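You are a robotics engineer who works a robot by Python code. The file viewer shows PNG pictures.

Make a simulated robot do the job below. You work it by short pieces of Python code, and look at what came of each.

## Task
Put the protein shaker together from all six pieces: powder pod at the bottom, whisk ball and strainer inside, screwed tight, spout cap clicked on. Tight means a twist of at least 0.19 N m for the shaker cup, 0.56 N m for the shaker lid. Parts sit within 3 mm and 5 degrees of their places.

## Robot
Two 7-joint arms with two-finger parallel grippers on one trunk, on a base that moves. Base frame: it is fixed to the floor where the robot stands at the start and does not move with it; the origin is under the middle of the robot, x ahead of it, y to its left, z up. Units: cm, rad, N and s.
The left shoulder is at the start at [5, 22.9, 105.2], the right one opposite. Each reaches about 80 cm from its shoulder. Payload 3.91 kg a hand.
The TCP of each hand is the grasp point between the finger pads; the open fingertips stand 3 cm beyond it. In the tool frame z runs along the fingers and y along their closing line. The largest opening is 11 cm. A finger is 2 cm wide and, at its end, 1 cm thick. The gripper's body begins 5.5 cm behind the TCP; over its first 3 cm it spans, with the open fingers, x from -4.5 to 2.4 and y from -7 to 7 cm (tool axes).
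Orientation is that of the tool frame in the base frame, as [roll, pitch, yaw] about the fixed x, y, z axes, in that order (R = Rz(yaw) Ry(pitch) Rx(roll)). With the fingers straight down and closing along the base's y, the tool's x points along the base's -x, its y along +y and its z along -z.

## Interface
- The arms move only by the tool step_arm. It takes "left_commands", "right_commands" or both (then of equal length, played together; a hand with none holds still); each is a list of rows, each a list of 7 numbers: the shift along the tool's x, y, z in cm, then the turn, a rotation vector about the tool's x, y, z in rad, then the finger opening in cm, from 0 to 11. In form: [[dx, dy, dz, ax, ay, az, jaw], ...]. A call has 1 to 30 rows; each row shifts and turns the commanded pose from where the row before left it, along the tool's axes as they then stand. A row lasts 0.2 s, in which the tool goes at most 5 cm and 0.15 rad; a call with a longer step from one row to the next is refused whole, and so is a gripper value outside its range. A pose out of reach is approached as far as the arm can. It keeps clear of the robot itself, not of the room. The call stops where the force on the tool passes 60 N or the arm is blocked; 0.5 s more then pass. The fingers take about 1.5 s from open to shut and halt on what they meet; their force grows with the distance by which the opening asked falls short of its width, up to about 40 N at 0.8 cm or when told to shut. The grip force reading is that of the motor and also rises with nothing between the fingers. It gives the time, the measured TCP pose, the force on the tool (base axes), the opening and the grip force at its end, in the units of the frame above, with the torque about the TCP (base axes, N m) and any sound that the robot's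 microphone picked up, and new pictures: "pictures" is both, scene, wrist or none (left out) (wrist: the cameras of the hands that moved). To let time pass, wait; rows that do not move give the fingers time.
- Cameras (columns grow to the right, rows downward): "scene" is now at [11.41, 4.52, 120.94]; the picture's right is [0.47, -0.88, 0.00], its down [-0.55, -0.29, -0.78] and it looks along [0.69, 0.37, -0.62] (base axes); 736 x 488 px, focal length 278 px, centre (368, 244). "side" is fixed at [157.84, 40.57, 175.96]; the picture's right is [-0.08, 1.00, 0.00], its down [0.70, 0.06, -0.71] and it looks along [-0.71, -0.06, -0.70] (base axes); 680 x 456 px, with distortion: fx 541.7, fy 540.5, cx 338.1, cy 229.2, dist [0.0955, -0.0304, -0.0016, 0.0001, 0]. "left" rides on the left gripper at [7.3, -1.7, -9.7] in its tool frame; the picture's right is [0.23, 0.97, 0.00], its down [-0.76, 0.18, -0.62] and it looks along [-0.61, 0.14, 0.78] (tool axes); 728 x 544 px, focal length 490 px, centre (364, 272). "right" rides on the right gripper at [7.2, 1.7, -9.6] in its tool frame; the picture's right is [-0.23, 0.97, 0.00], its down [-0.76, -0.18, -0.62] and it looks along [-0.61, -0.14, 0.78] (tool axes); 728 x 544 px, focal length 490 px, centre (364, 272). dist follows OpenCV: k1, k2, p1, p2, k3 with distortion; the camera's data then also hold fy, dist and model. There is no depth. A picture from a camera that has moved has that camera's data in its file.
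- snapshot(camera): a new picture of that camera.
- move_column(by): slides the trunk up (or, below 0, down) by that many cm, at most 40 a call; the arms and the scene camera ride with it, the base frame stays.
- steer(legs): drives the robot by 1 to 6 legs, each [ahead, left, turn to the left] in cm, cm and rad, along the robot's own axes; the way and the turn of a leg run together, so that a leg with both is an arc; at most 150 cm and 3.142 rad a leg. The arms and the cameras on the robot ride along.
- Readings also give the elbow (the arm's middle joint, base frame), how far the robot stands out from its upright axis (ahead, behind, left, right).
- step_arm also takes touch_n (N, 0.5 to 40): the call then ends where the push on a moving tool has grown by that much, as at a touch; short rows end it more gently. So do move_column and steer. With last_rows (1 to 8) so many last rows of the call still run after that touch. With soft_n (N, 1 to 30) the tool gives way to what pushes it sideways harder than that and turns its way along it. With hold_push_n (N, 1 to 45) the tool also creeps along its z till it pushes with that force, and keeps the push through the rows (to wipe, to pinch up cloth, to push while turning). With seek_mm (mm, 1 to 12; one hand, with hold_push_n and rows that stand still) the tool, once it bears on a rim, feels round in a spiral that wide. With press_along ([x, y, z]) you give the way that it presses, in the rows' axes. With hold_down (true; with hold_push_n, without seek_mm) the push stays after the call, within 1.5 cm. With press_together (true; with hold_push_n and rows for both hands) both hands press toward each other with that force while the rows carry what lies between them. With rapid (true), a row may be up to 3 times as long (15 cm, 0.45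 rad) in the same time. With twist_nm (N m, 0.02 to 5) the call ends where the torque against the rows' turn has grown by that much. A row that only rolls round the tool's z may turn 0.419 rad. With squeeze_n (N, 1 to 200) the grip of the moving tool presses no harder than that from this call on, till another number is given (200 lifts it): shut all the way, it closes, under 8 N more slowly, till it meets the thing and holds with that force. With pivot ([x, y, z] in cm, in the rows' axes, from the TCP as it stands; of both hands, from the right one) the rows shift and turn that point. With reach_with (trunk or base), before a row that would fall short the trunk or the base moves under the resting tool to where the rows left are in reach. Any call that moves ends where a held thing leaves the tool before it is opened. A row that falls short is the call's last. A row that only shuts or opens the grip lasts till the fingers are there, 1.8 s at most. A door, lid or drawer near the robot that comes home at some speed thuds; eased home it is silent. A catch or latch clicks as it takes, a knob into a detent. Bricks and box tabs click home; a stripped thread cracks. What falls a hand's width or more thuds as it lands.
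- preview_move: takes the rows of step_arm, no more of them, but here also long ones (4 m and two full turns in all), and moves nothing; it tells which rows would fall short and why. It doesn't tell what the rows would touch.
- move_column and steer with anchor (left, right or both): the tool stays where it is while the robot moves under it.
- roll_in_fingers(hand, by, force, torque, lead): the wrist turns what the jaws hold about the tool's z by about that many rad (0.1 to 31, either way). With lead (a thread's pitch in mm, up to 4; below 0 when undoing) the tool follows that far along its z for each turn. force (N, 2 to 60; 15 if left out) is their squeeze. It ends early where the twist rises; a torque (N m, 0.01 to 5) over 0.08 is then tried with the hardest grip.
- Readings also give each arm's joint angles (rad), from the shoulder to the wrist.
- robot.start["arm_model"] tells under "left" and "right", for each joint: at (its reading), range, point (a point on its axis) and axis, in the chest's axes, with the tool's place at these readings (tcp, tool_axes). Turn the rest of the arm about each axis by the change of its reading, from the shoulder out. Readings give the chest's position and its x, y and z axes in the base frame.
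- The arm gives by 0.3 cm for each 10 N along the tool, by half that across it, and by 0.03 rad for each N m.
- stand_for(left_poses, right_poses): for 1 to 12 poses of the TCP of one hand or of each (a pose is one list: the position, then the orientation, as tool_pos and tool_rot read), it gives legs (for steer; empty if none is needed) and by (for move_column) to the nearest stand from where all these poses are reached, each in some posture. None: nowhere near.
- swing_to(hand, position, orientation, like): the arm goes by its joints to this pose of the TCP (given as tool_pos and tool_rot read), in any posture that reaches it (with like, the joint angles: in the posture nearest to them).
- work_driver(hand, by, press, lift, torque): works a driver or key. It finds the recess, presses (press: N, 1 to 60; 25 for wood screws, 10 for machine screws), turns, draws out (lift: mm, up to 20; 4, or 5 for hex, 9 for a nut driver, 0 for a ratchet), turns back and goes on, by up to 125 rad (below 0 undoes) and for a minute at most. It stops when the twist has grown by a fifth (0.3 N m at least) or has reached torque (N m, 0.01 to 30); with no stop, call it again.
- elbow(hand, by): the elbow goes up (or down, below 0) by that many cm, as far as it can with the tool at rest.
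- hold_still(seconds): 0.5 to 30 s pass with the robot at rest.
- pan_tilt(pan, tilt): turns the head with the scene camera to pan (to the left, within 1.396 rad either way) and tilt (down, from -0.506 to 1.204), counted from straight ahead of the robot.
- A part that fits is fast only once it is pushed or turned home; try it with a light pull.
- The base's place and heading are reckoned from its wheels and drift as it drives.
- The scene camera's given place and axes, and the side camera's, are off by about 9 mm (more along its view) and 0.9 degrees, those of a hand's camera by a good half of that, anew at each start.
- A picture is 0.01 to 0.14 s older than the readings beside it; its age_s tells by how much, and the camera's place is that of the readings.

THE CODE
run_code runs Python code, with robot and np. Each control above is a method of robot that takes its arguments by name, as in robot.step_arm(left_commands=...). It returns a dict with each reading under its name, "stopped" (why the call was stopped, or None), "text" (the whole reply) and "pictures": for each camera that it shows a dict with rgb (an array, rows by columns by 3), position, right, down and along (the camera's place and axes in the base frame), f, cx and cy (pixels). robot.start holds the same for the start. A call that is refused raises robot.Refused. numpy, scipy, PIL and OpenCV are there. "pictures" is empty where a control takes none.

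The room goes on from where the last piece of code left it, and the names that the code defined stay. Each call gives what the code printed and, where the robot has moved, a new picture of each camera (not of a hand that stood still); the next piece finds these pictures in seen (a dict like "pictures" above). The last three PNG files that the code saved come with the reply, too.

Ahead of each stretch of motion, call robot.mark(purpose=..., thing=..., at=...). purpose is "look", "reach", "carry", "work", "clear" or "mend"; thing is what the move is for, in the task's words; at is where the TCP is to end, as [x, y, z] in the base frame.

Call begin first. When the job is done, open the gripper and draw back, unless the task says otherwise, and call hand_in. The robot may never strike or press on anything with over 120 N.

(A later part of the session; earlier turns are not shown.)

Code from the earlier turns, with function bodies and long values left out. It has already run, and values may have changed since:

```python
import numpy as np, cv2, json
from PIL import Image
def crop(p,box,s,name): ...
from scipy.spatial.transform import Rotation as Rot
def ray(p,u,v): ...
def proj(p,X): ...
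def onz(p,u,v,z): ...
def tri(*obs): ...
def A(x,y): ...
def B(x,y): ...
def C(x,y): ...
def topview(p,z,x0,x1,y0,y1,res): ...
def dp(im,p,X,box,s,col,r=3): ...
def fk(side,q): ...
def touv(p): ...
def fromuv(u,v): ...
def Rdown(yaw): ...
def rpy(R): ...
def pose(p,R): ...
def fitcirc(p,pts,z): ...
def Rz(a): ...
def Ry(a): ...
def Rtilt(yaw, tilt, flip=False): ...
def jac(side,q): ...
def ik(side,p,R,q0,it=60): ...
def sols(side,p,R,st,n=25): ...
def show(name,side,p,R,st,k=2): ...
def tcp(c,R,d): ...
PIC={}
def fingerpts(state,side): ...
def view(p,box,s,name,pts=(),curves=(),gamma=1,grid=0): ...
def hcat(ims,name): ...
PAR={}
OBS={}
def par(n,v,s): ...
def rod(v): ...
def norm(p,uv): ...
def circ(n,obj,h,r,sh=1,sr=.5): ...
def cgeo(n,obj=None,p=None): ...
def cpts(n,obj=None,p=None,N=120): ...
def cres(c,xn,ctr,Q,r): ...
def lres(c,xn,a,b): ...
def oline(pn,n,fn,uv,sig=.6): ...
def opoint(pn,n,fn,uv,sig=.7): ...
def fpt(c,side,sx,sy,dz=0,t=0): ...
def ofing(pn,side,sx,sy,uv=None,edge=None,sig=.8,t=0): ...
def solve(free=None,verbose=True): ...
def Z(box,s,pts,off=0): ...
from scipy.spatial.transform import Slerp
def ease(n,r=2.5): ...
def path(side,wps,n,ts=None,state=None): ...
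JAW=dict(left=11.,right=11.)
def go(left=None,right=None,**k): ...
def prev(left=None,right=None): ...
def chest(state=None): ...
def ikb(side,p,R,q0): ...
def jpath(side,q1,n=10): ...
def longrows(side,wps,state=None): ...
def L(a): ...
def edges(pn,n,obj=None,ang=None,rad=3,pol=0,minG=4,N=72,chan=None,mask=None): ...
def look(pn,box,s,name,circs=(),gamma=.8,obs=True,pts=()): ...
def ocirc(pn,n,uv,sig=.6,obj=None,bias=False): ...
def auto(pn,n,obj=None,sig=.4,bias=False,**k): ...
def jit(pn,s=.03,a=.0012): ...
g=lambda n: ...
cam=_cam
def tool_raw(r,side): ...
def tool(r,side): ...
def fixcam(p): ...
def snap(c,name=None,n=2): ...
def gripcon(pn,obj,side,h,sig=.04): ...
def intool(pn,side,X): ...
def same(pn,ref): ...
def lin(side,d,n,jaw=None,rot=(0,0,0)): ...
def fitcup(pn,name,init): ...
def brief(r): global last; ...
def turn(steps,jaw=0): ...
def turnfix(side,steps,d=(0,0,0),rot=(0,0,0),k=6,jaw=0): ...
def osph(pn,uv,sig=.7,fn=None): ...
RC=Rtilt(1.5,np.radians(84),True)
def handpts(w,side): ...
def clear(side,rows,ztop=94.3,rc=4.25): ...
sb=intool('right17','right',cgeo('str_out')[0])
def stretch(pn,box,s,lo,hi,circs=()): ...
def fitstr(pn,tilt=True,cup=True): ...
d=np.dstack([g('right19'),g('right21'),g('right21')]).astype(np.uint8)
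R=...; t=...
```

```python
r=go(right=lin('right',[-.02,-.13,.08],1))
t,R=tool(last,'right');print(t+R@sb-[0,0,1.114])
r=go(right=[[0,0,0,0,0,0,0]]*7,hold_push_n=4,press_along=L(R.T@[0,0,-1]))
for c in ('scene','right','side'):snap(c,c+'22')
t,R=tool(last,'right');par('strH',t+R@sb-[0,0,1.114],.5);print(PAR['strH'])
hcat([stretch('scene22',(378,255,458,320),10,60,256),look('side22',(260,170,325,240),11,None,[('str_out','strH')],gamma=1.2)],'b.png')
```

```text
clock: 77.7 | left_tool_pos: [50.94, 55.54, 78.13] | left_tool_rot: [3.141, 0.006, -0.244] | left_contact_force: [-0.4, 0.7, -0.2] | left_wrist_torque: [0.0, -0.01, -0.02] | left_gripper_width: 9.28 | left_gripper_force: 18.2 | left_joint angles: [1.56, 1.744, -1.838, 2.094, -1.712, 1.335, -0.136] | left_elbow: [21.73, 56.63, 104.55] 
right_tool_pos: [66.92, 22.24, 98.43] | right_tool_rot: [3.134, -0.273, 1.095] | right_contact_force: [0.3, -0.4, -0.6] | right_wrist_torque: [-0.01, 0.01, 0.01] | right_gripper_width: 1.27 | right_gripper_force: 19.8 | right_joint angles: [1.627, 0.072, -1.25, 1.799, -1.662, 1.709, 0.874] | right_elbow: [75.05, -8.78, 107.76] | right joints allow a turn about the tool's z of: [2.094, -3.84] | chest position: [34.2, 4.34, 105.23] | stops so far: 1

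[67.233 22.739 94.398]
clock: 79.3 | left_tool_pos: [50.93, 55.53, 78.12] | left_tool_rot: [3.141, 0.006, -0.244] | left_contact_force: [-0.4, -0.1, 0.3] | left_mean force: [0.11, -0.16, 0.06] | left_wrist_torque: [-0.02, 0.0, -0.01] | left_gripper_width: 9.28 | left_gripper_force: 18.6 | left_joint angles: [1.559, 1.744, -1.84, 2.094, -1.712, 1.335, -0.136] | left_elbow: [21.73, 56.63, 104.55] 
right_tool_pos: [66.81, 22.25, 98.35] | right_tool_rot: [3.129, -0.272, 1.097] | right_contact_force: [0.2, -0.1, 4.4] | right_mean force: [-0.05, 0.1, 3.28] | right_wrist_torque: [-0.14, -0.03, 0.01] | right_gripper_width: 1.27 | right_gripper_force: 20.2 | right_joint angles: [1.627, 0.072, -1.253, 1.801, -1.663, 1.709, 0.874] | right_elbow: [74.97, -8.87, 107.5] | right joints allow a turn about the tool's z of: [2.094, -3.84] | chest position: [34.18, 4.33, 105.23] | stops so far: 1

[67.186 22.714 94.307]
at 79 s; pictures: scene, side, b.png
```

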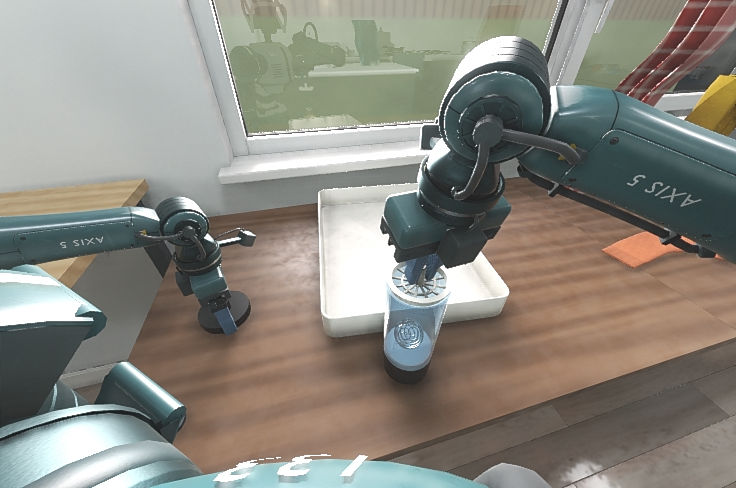

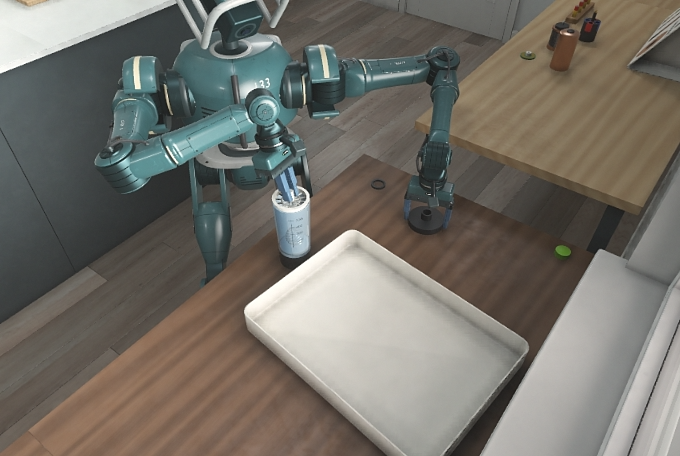

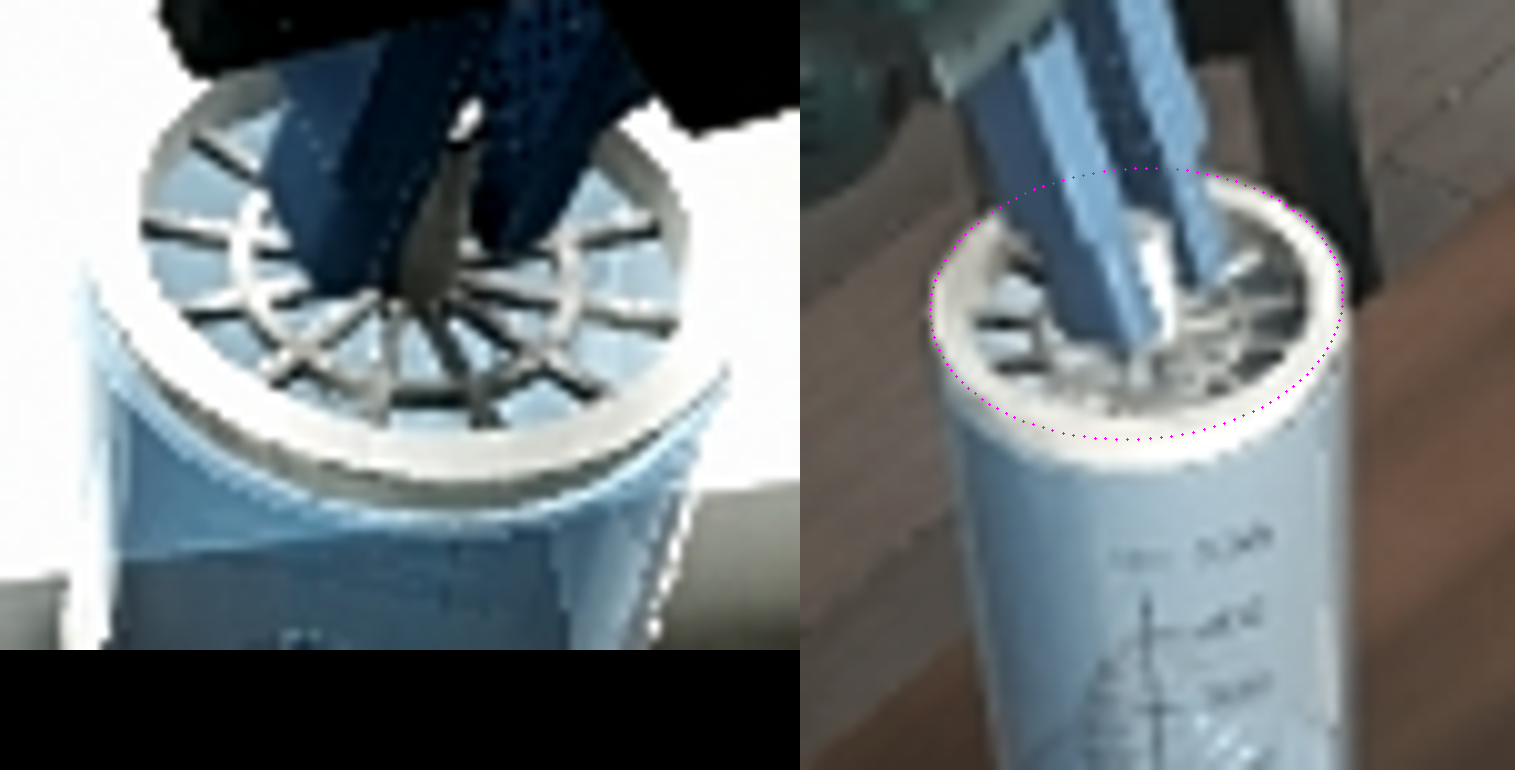

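```python
jit('right22',.06,.001);fitstr('right22')
t,R=tool(last,'right');dx=float(np.clip((PAR['tc']-PAR['ts'][:3])[0],-.05,.05))
r=go(right=lin('right',[dx,.14,0],5)+[[0,0,0,0,0,0,0]]*6,hold_push_n=2,press_along=L(R.T@[0,0,-1]))
for c in ('scene','right','side'):snap(c,c+'23')
t,R=tool(last,'right');par('strH',t+R@sb-[0,0,1.114],.5);print(PAR['strH'])
hcat([stretch('scene23',(378,255,458,320),10,60,256),look('side23',(260,170,325,240),11,None,[('str_out','strH')],gamma=1.2)],'b.png')
```

```text
right22 [17, 27, 29, 17] [67.161 22.734 79.537] [67.164 22.733 94.273 -0.01   0.01 ] [-0.002  0.001]
clock: 81.8 | left_tool_pos: [50.94, 55.54, 78.12] | left_tool_rot: [3.141, 0.006, -0.244] | left_contact_force: [-0.1, 1.5, -0.5] | left_mean force: [0.06, -0.07, 0.07] | left_wrist_torque: [-0.01, 0.0, 0.01] | left_gripper_width: 9.28 | left_gripper_force: 18.7 | left_joint angles: [1.56, 1.744, -1.84, 2.094, -1.712, 1.335, -0.136] | left_elbow: [21.73, 56.63, 104.55] 
right_tool_pos: [66.94, 22.35, 98.1] | right_tool_rot: [3.134, -0.275, 1.097] | right_contact_force: [-0.6, -0.4, 0.3] | right_mean force: [-0.17, -0.46, 0.44] | right_wrist_torque: [-0.01, -0.01, 0.01] | right_gripper_width: 1.27 | right_gripper_force: 19.9 | right_joint angles: [1.623, 0.07, -1.257, 1.799, -1.669, 1.703, 0.874] | right_elbow: [75.0, -8.62, 107.31] | right joints allow a turn about the tool's z of: [2.094, -3.84] | chest position: [34.2, 4.34, 105.23] | stops so far: 1

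[67.238 22.867 94.076]
at 82 s; pictures: scene, side, b.png
```

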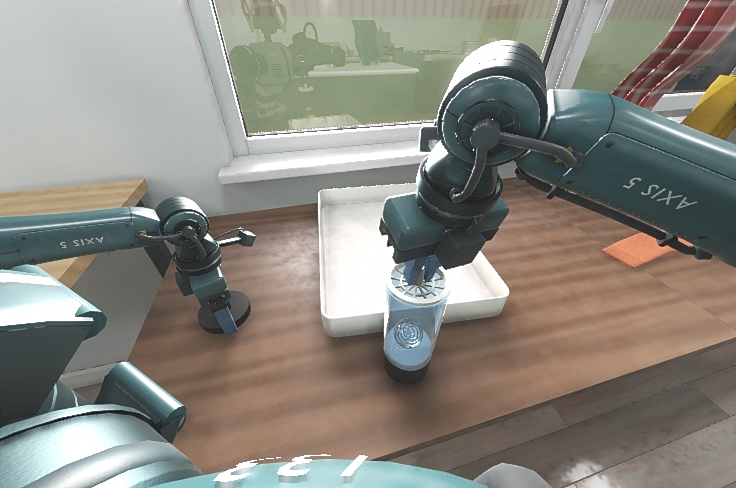

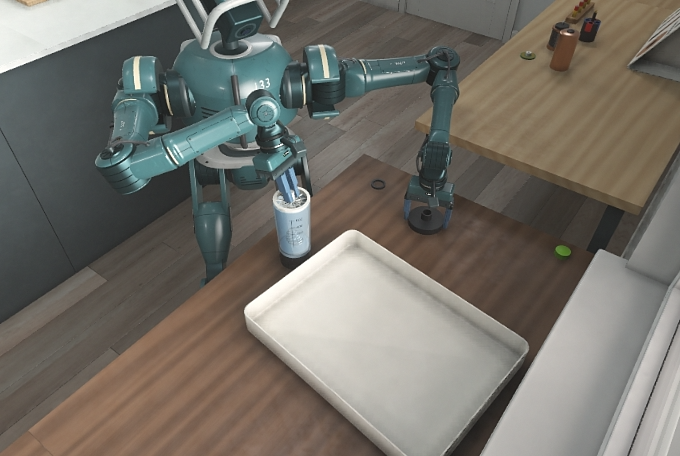

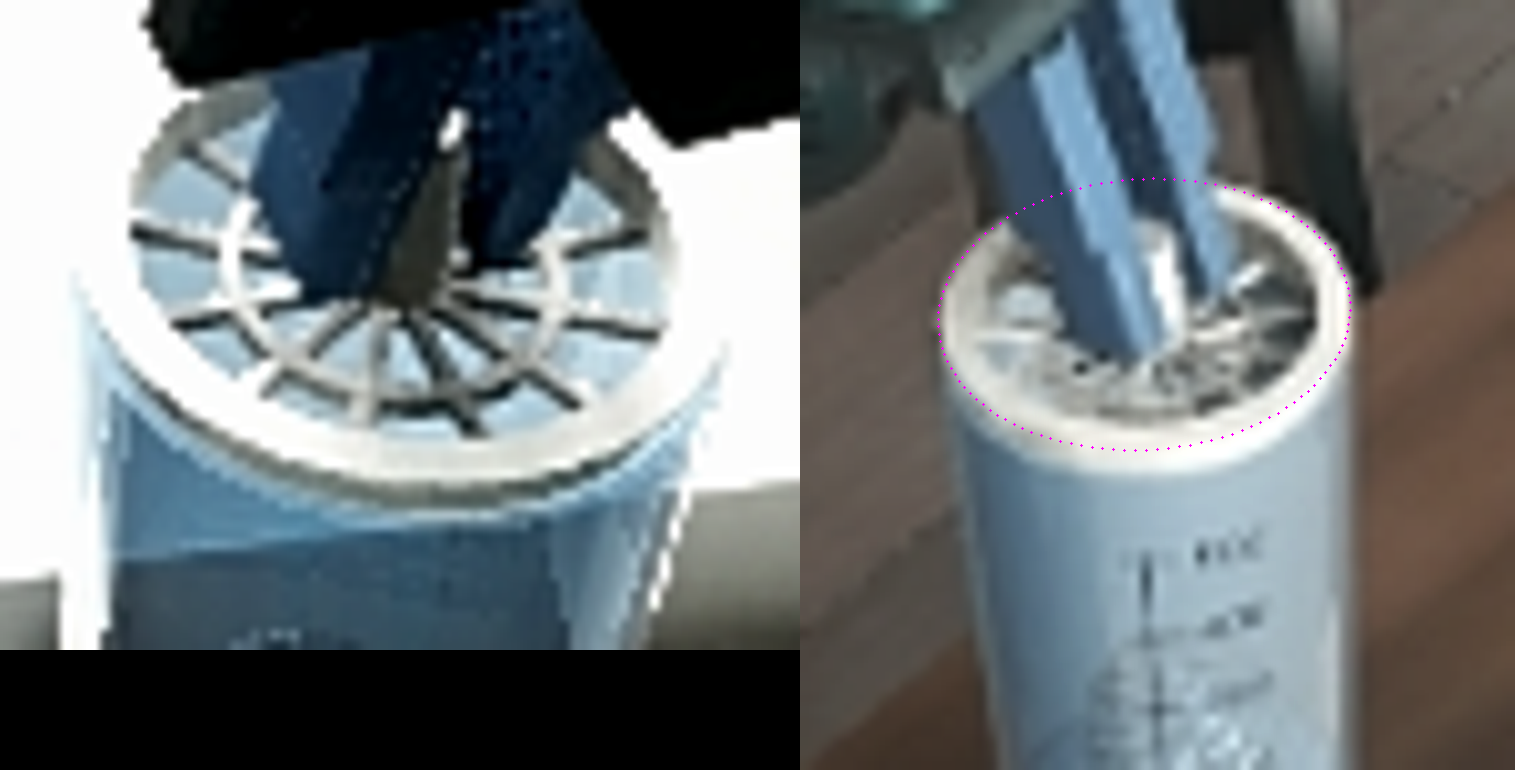

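```python
r=go(right=lin('right',[-.04,-.03,-.3],2)+lin('right',[0,0,-.9],8),touch_n=4)
for c in ('scene','right','side'):snap(c,c+'24')
t,R=tool(last,'right');par('strH',t+R@sb-[0,0,1.114],.5);print(PAR['strH'])
hcat([stretch('scene24',(378,255,458,320),10,60,256),look('side24',(260,170,325,240),11,None,[('str_out','strH')],gamma=1.2)],'b.png')
```

```text
clock: 83.8 | left_tool_pos: [50.94, 55.53, 78.12] | left_tool_rot: [3.141, 0.006, -0.244] | left_contact_force: [0.1, 0.0, 0.5] | left_wrist_torque: [0.04, 0.04, 0.02] | left_gripper_width: 9.28 | left_gripper_force: 19.1 | left_joint angles: [1.56, 1.744, -1.84, 2.094, -1.712, 1.335, -0.136] | left_elbow: [21.73, 56.63, 104.55] 
right_tool_pos: [66.86, 22.35, 97.45] | right_tool_rot: [3.136, -0.275, 1.095] | right_contact_force: [-0.1, -0.8, 0.6] | right_wrist_torque: [0.02, 0.03, 0.02] | right_gripper_width: 1.27 | right_gripper_force: 19.3 | right_joint angles: [1.613, 0.073, -1.267, 1.81, -1.677, 1.695, 0.88] | right_elbow: [74.86, -8.74, 107.0] | right joints allow a turn about the tool's z of: [2.094, -3.84] | chest position: [34.2, 4.33, 105.23] | stops so far: 1 | stopped in row 8 (right hand): the force on the tool changed by as much as was asked; the commanded pose now lies on the row's line, as far along as the tool got

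[67.114 22.828 93.449]
at 84 s; pictures: scene, right, side, b.png
```

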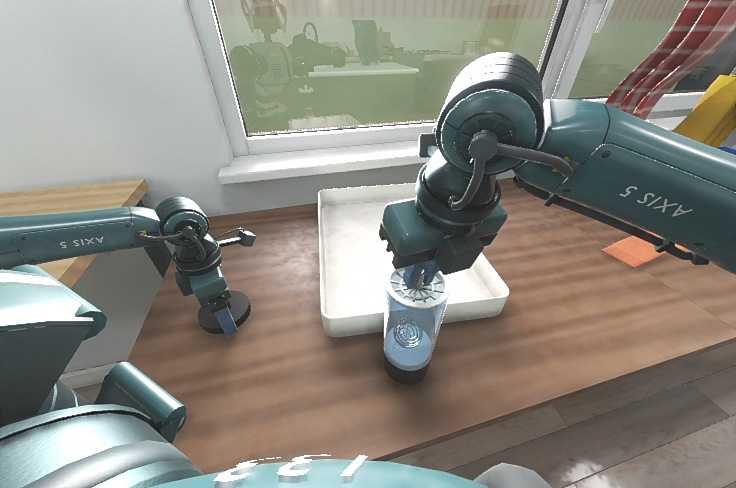

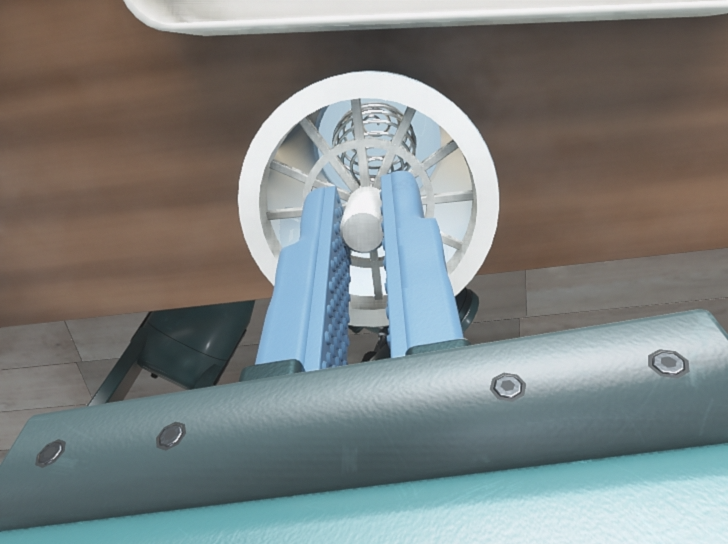

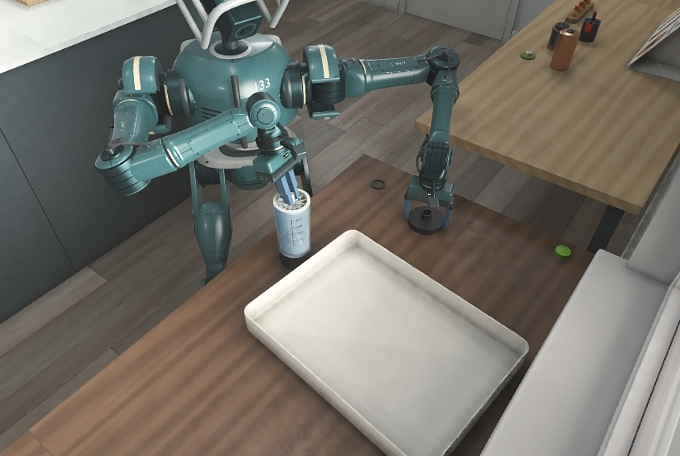

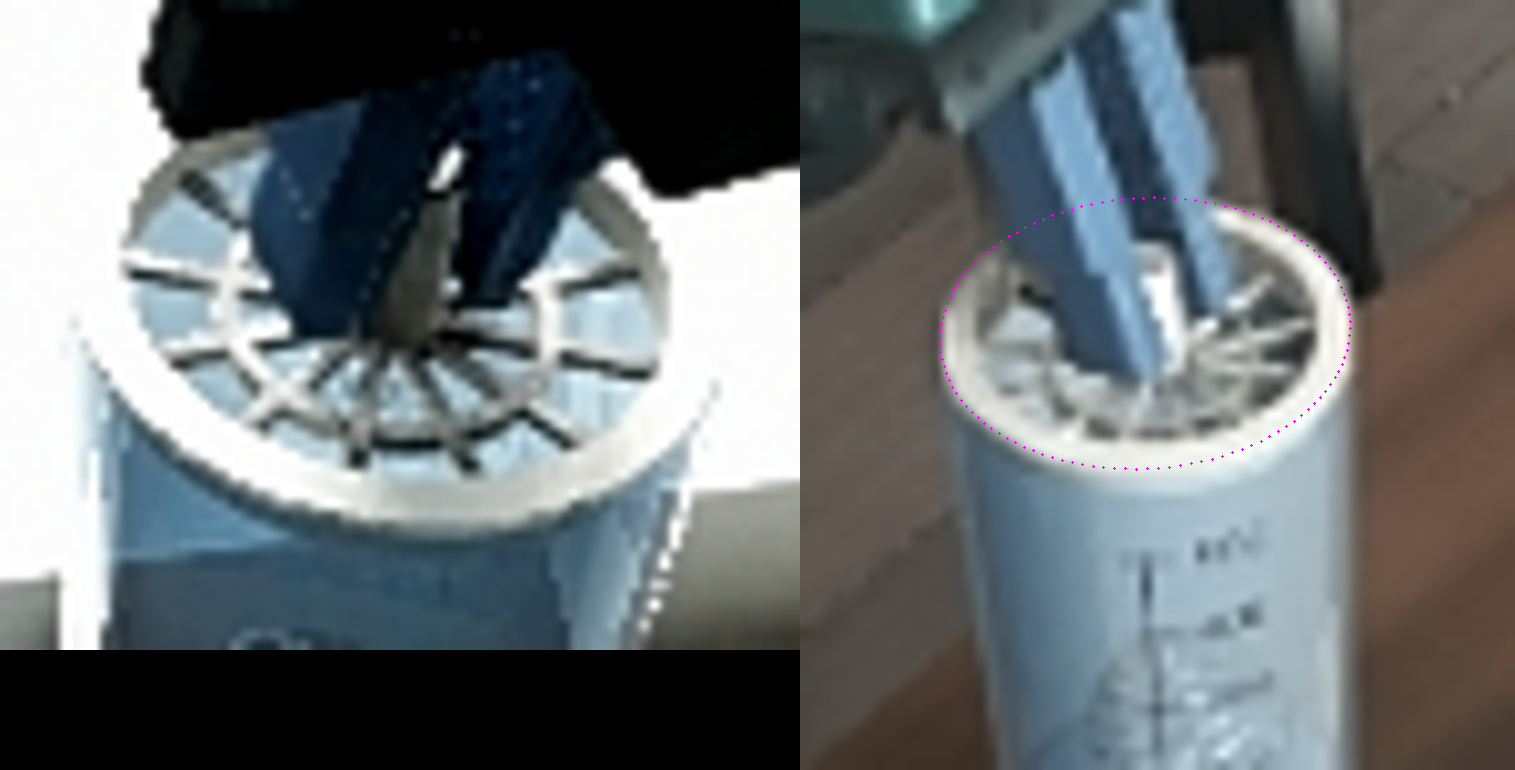

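```python
cA=np.array([67.16,22.83]);t,R=tool(last,'right');hc=np.r_[cA,85.0]
robot.mark(purpose='reach',thing='shaker cup',at=L(tcp(hc,RC,1.2)))
JAW['right']=3;Rm=Slerp([0,1],Rot.from_matrix([R,RC]))
rr=[[0,0,0,0,0,0,3]]+path('right',[(t+[0,-.8,3],Rm(.06).as_matrix(),3.5),([66,13.5,97.5],Rm(.5).as_matrix(),8),(tcp(hc,RC,9)+[0,0,1],RC,11),(tcp(hc,RC,1.2),RC,10.5)],19,ts=[.12,.42,.78,1])
o=clear('right',rr,94.6);prev(None,rr)
assert o[3:].min()>.8
r=go(right=rr)
for c in ('scene','right','side'):snap(c,c+'25')
jit('right25',.06,.001);same('scene25','scene19')
fitcup('right25','cupC',[*cA,79.53]);print(intool('right25','right',np.r_[PAR['cupC'][:2],85]),tool(last,'right')[0])
look('right25',(180,100,560,400),3,'a.png',[(n,'cupC') for n in('cup_bot','cup_ft')],gamma=1)
```

```text
right max step 2.55 cm 0.107 rad
right cup/tray/table
 [[-0.3  0.5  1.9  2.7  2.5  2.1  1.8  2.6  2.6  2.8  2.9  3.1  3.3  3.5  3.7  3.4  2.2  1.2  1.   1. ]
 [13.6 14.4 15.8 16.6 16.4 16.  15.4 14.6 13.9 12.9 11.3  9.8  9.2  8.2  7.9  7.4  6.   4.2  3.1  3.1]
 [19.3 20.1 21.5 22.3 22.1 21.7 21.1 20.3 19.6 18.6 17.  15.2 12.9 10.4  8.5  7.6  6.9  6.4  6.3  6.2]]
every row is in reach
clock: 88.5 | left_tool_pos: [50.95, 55.54, 78.12] | left_tool_rot: [3.141, 0.006, -0.244] | left_contact_force: [-0.6, -0.1, 1.4] | left_wrist_torque: [0.06, -0.05, 0.02] | left_gripper_width: 9.28 | left_gripper_force: 18.4 | left_joint angles: [1.559, 1.744, -1.84, 2.094, -1.712, 1.335, -0.136] | left_elbow: [21.73, 56.63, 104.55] 
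right_tool_pos: [67.28, 21.71, 84.96] | right_tool_rot: [3.123, -1.467, 1.524] | right_contact_force: [-0.2, -0.7, 0.8] | right_wrist_torque: [-0.03, -0.01, 0.0] | right_gripper_width: 10.62 | right_gripper_force: 0.0 | right_joint angles: [0.579, 0.559, -1.171, 2.1, -2.51, 0.298, 0.126] | right_elbow: [63.91, -27.06, 82.73] | right joints allow a turn about the tool's z of: [2.967, -3.491] | chest position: [34.2, 4.33, 105.24] | stops so far: 1

cupC [67.196 22.985 79.525] 23 0 [np.float64(1.38)]
[ 0.07  -0.146  1.235] [67.261 21.709 85.041]
at 88 s; pictures: scene, right, side, a.png
```

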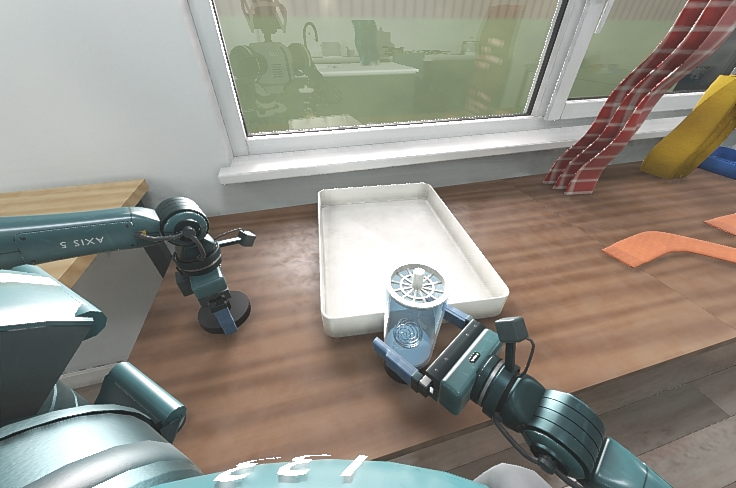

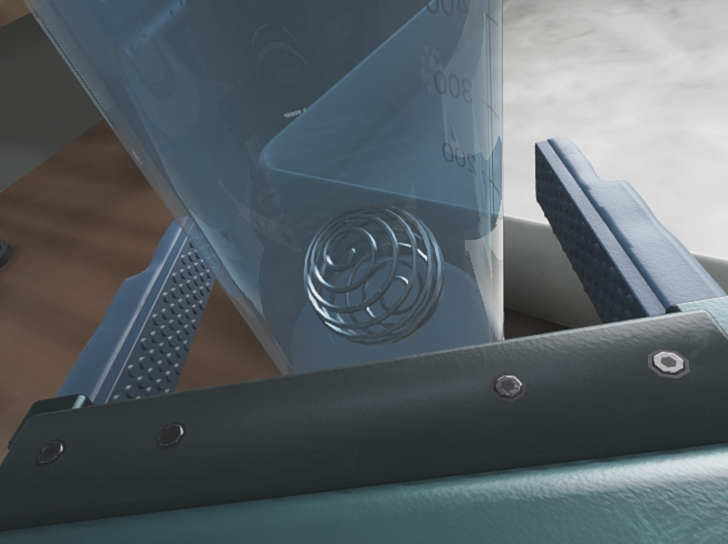

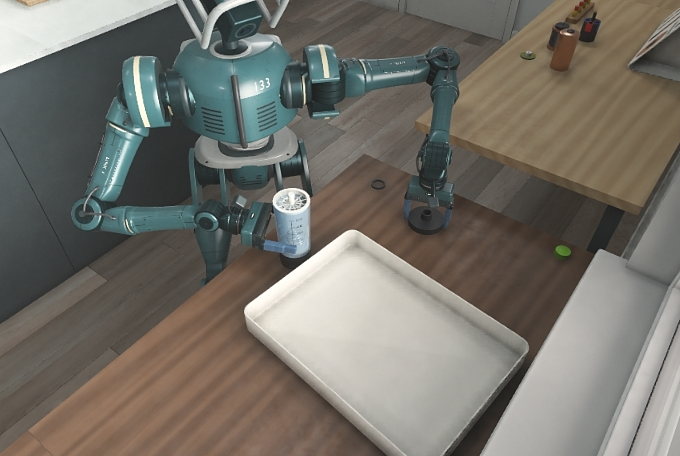

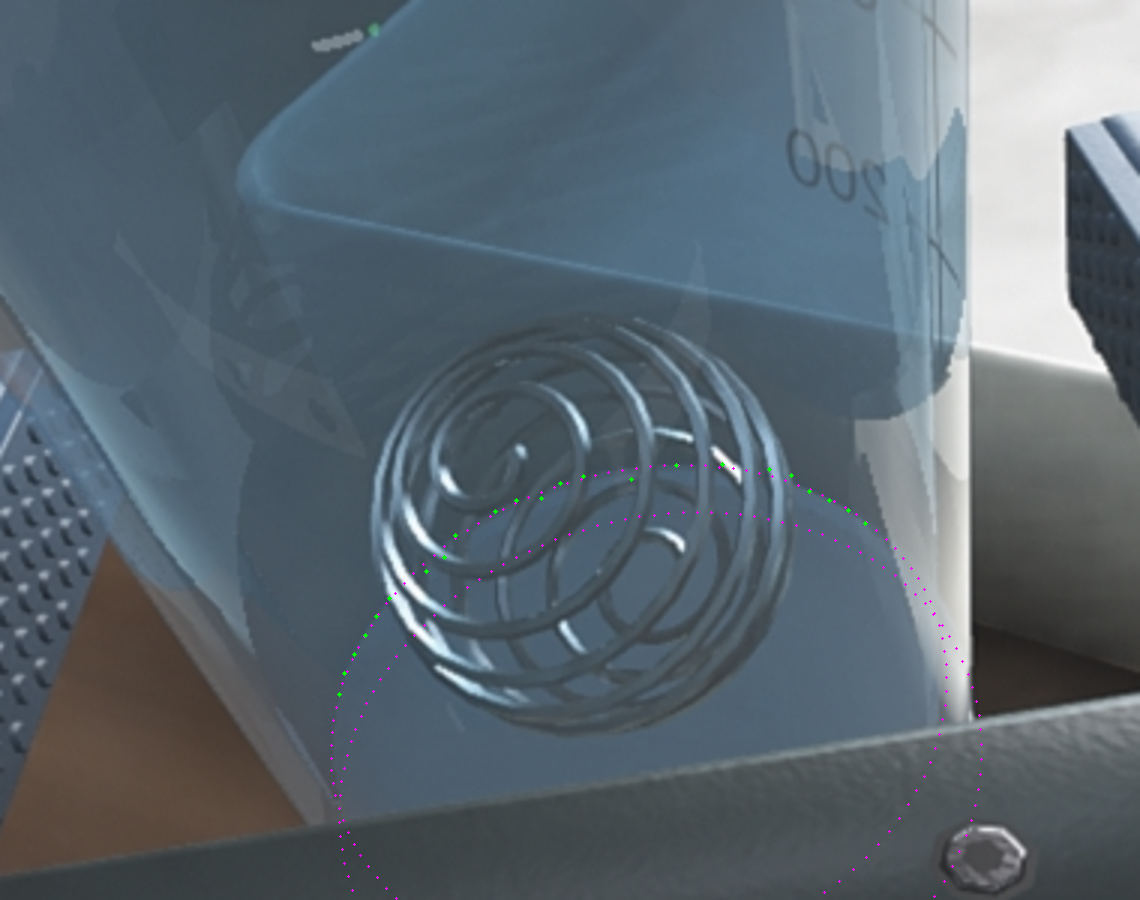

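```python
for k in [k for k in OBS if k[0]=='right25']:OBS.pop(k)
r=go(right=[[0,-.14,0,0,0,0,9.6],[0,0,0,0,0,0,0]],squeeze_n=32)
for c in ('scene','right','side','left'):snap(c,c+'26',3)
same('scene26','scene19')
def fitseat(k):
    par('ts',[*cA,93.45],np.array([1,1,.03]))
    for it in range(2):
        n=[auto('scene'+k,'str_out','ts',pol=-1,ang=(-50,50),rad=1.5),auto('scene'+k,'str_in','ts',pol=1,ang=(-125,125),rad=1.5,bias=True),auto('side'+k,'str_out','ts',pol=-1,ang=[(70,130),(230,290)],rad=1.5,bias=True)]
        solve(['ts'],False)
    print(k,n,PAR['ts'])
    for kk in [kk for kk in OBS if kk[0] in('scene'+k,'side'+k)]:OBS.pop(kk)
same('scene24','scene19')
for k in('24','25','26'):fitseat(k)
# lid in the left hand
par('lid@left',[0,0,3.3,0,0],np.array([.5,.5,.3,.01,.01]))
for it in range(2):
    print(auto('left26','lid_top','lid@left',pol=1,rad=5,ang=(100,260)),auto('left26','spout','lid@left',pol=-1,rad=5,ang=(-70,70),minG=2),auto('left26','lid_top','lid@left',pol=0,rad=4,ang=[(100,260),(-25,25),(60,75),(-75,-60)],chan=[1,0,-.5],minG=2))
    solve(['lid@left'],False)
t,R=tool(last,'left');print(PAR['lid@left'],R.T@[0,0,-1],t)
hcat([look('scene26',(370,250,470,390),6,None,[('str_out','ts')],gamma=1.6),look('side26',(260,180,325,275),9,None,[('str_out','ts')],gamma=1.2)],'b.png')
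```

```text
clock: 90.0 | left_tool_pos: [50.94, 55.54, 78.12] | left_tool_rot: [3.141, 0.006, -0.244] | left_contact_force: [0.1, -0.9, -0.2] | left_wrist_torque: [0.01, 0.01, -0.03] | left_gripper_width: 9.28 | left_gripper_force: 18.3 | left_joint angles: [1.56, 1.744, -1.838, 2.094, -1.712, 1.335, -0.136] | left_elbow: [21.93, 56.97, 104.62] 
right_tool_pos: [67.08, 21.8, 85.08] | right_tool_rot: [-3.126, -1.471, 1.493] | right_contact_force: [-0.3, 0.1, 0.2] | right_wrist_torque: [0.01, 0.04, -0.02] | right_gripper_width: 7.97 | right_gripper_force: 30.0 | right_joint angles: [0.572, 0.557, -1.166, 2.103, -2.512, 0.298, 0.126] | right_elbow: [63.75, -26.93, 82.89] | right joints allow a turn about the tool's z of: [2.793, -3.491] | chest position: [34.2, 4.34, 105.21] | stops so far: 1

24 [21, 43, 26] [67.062 22.895 93.449]
25 [21, 45, 26] [67.052 22.869 93.446]
26 [21, 46, 26] [67.09  22.874 93.45 ]
33 29 51
32 29 50
[-0.026  0.022  3.285  0.001  0.007] [ 0.006 -0.     1.   ] [50.942 55.598 78.245]
at 90 s; pictures: scene, right, side, b.png
```

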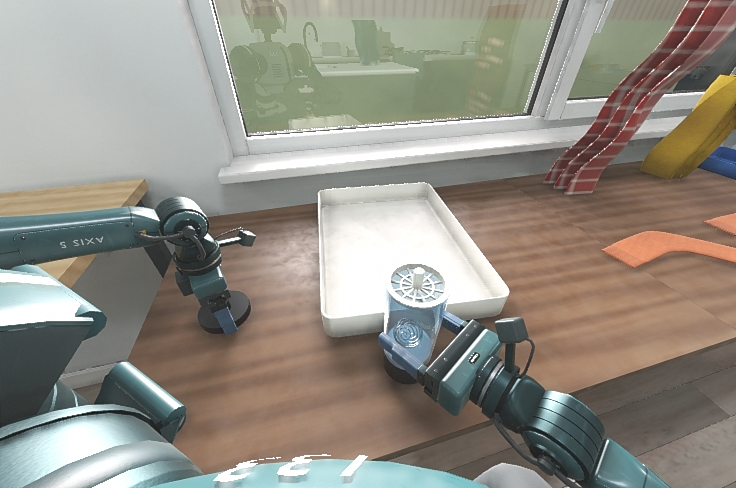

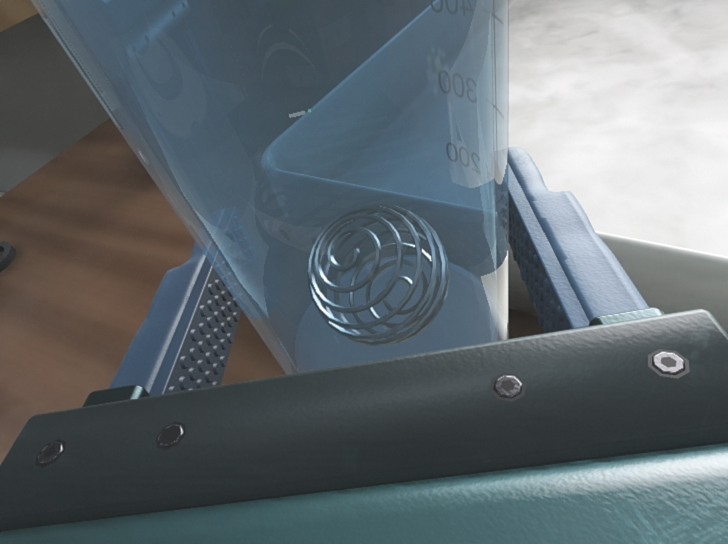

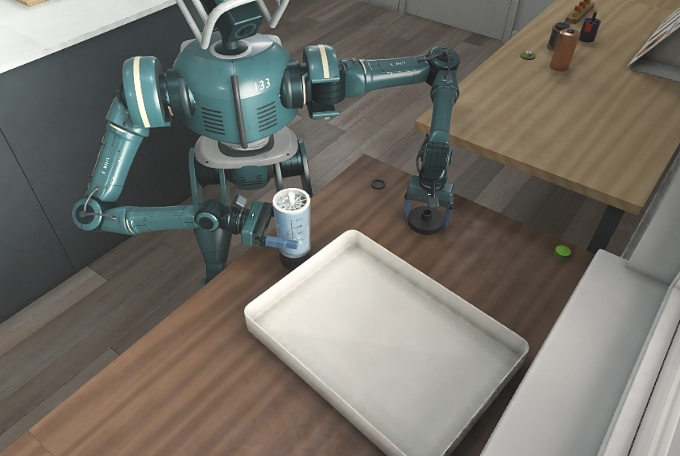

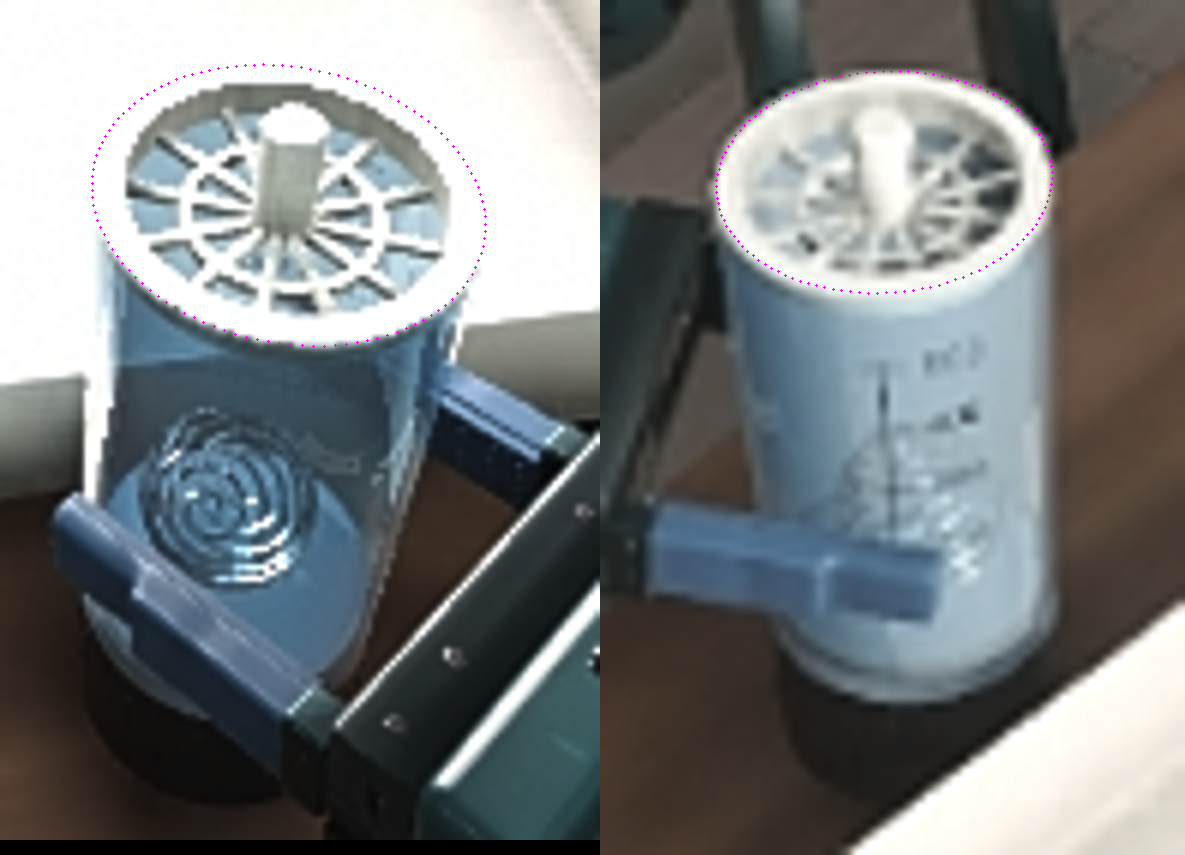

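```python
cA=np.array([67.15,22.86]);t,R=tool(last,'left');lb=PAR['lid@left'][:3].copy();ax=R.T@[0,0,-1.]
R2=Rz(1.85)@R;goal=np.r_[cA,97.1]-R2@lb
robot.mark(purpose='carry',thing='shaker lid',at=L([*cA,96.9]))
ll=path('left',[(t+[.3,-.3,4],Rz(.15)@R,0),([59,43,95],Rz(.95)@R,0),([65.5,29,101.3],Rz(1.6)@R,0),(goal,R2,0)],17,ts=[.1,.52,.85,1])
prev(ll)
r=go(left=ll)
for c in ('scene','left','side'):snap(c,c+'27',3)
same('scene27','scene19')
def fitlid(k):
    t,R=tool(last,'left');print('by tool',t+R@lb,R@ax)
    par('lidH',t+R@lb,np.array([1,1,.04]))
    for it in range(2):
        n=[auto('scene'+k,'lid_top','lidH',pol=1,ang=(70,125),rad=2,minG=25),auto('scene'+k,'lid_bot','lidH',pol=1,ang=(-10,60),rad=2,minG=10),auto('side'+k,'lid_bot','lidH',pol=1,ang=[(-70,-25),(25,70)],rad=1.5,minG=8)]
        solve(['lidH'],False)
    print(k,n,PAR['lidH'])
    cc=[(n,'lidH') for n in('lid_top','lid_bot','spout')]
    hcat([look('scene'+k,(370,215,475,325),8,None,cc,gamma=.8),look('side'+k,(258,160,325,235),11,None,cc,gamma=.8)],'b.png')
    for kk in [kk for kk in OBS if kk[0] in('scene'+k,'side'+k)]:OBS.pop(kk)
fitlid('27')
```

```text
left max step 3.57 cm 0.130 rad
every row is in reach
clock: 93.8 | left_tool_pos: [67.15, 22.78, 100.36] | left_tool_rot: [-3.137, 0.0, 1.606] | left_contact_force: [0.1, -0.1, 0.3] | left_wrist_torque: [0.01, -0.04, 0.01] | left_gripper_width: 9.28 | left_gripper_force: 18.7 | left_joint angles: [1.981, 0.588, -1.555, 1.969, -1.159, 1.662, 2.747] | left_elbow: [52.93, 49.14, 115.92] 
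right_tool_pos: [67.09, 21.81, 85.07] | right_tool_rot: [-3.122, -1.47, 1.489] | right_contact_force: [-0.5, -0.4, -0.2] | right_wrist_torque: [0.02, -0.02, 0.01] | right_gripper_width: 7.97 | right_gripper_force: 30.4 | right_joint angles: [0.572, 0.555, -1.166, 2.103, -2.512, 0.298, 0.126] | right_elbow: [63.75, -26.93, 82.89] | left joints allow a turn about the tool's z of: [5.76, -0.873] | chest position: [34.2, 4.34, 105.19] | stops so far: 1

by tool [67.095 22.786 97.116] [-0.004  0.006 -1.   ]
27 [12, 15, 15] [67.058 22.969 97.115]
at 94 s; pictures: scene, left, side, b.png
```

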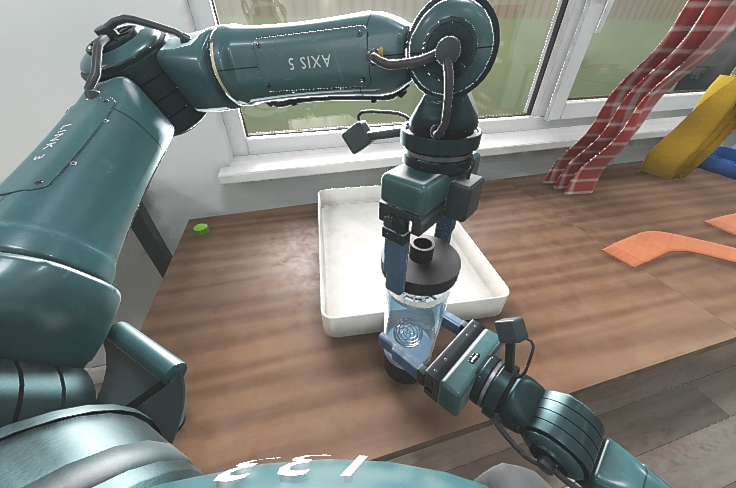

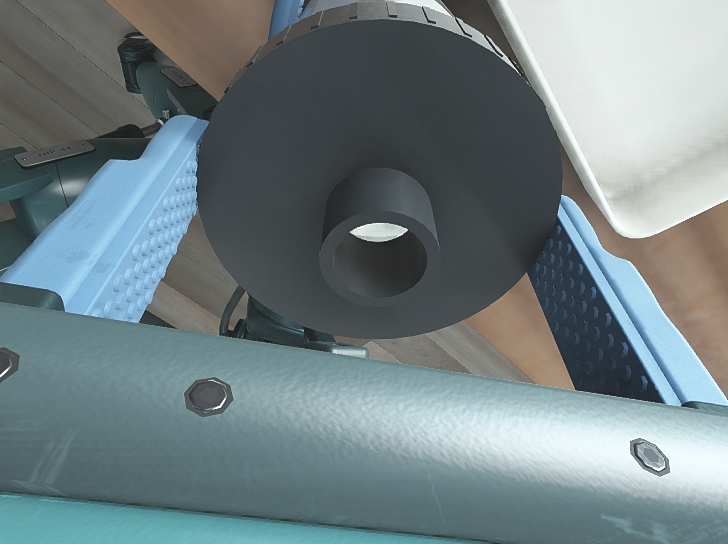

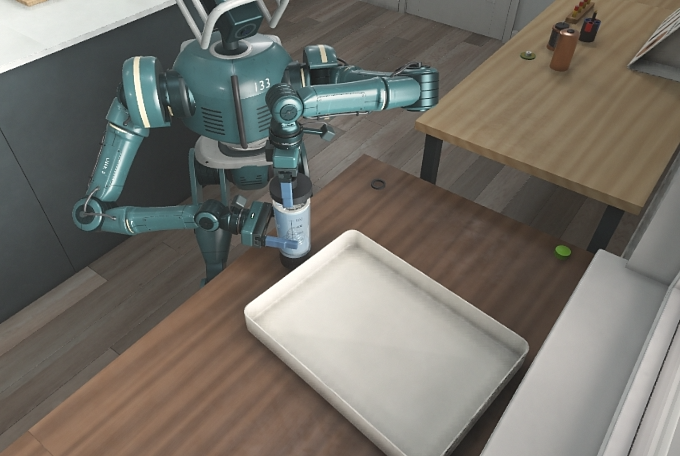

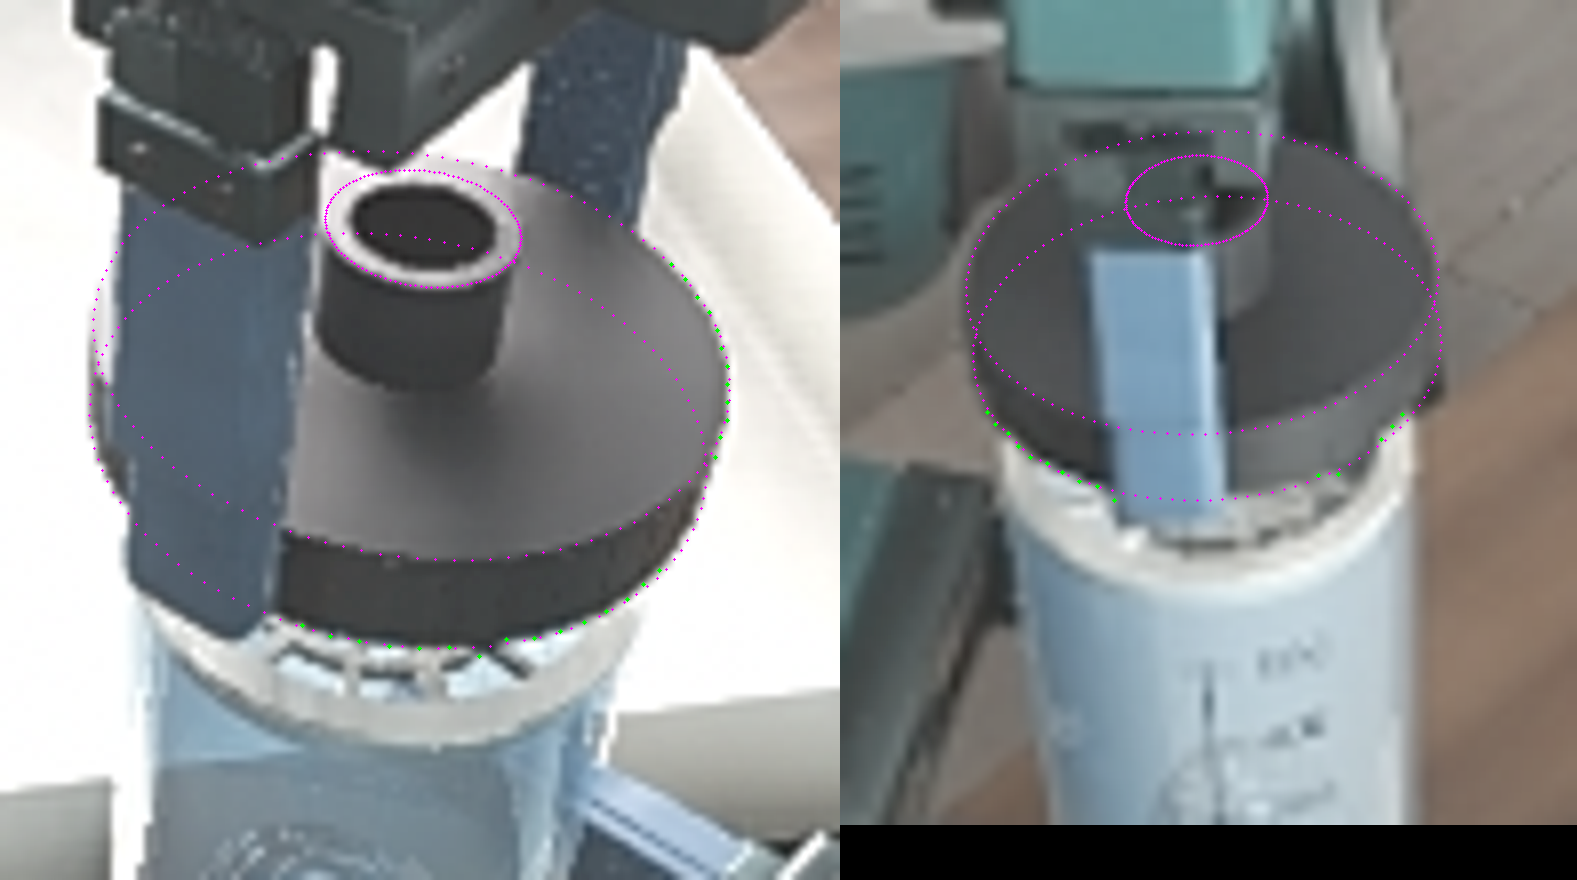

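```python
t,R=tool(last,'left')
r=go(left=lin('left',[.04,.03,-2.1],5,rot=.7*np.cross(R@ax,[0,0,-1]))+lin('left',[0,0,-1.95],14),touch_n=4)
for c in ('scene','left','side'):snap(c,c+'28',3)
same('scene28','scene19');fitlid('28')
```

```text
clock: 97.4 | left_tool_pos: [67.21, 22.83, 97.07] | left_tool_rot: [3.141, 0.009, 1.604] | left_contact_force: [1.1, 0.5, 0.0] | left_wrist_torque: [-0.05, 0.01, -0.03] | left_gripper_width: 9.28 | left_gripper_force: 18.6 | left_joint angles: [1.923, 0.604, -1.592, 2.016, -1.23, 1.599, 2.761] | left_elbow: [53.57, 49.6, 114.35] 
right_tool_pos: [67.08, 21.82, 85.09] | right_tool_rot: [3.137, -1.47, 1.513] | right_contact_force: [-0.6, 0.1, -0.1] | right_wrist_torque: [0.05, -0.07, 0.0] | right_gripper_width: 7.97 | right_gripper_force: 30.0 | right_joint angles: [0.572, 0.555, -1.166, 2.103, -2.513, 0.298, 0.124] | right_elbow: [63.77, -26.91, 82.56] | left joints allow a turn about the tool's z of: [5.76, -0.873] | chest position: [34.2, 4.33, 105.19] | stops so far: 1 | stopped in row 15 (left hand): the force on the tool changed by as much as was asked; the commanded pose now lies on the row's line, as far along as the tool got

by tool [67.188 22.789 93.826] [ 0.001 -0.003 -1.   ]
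28 [12, 15, 15] [67.122 22.939 93.829]
at 97 s; pictures: scene, left, side, b.png
```

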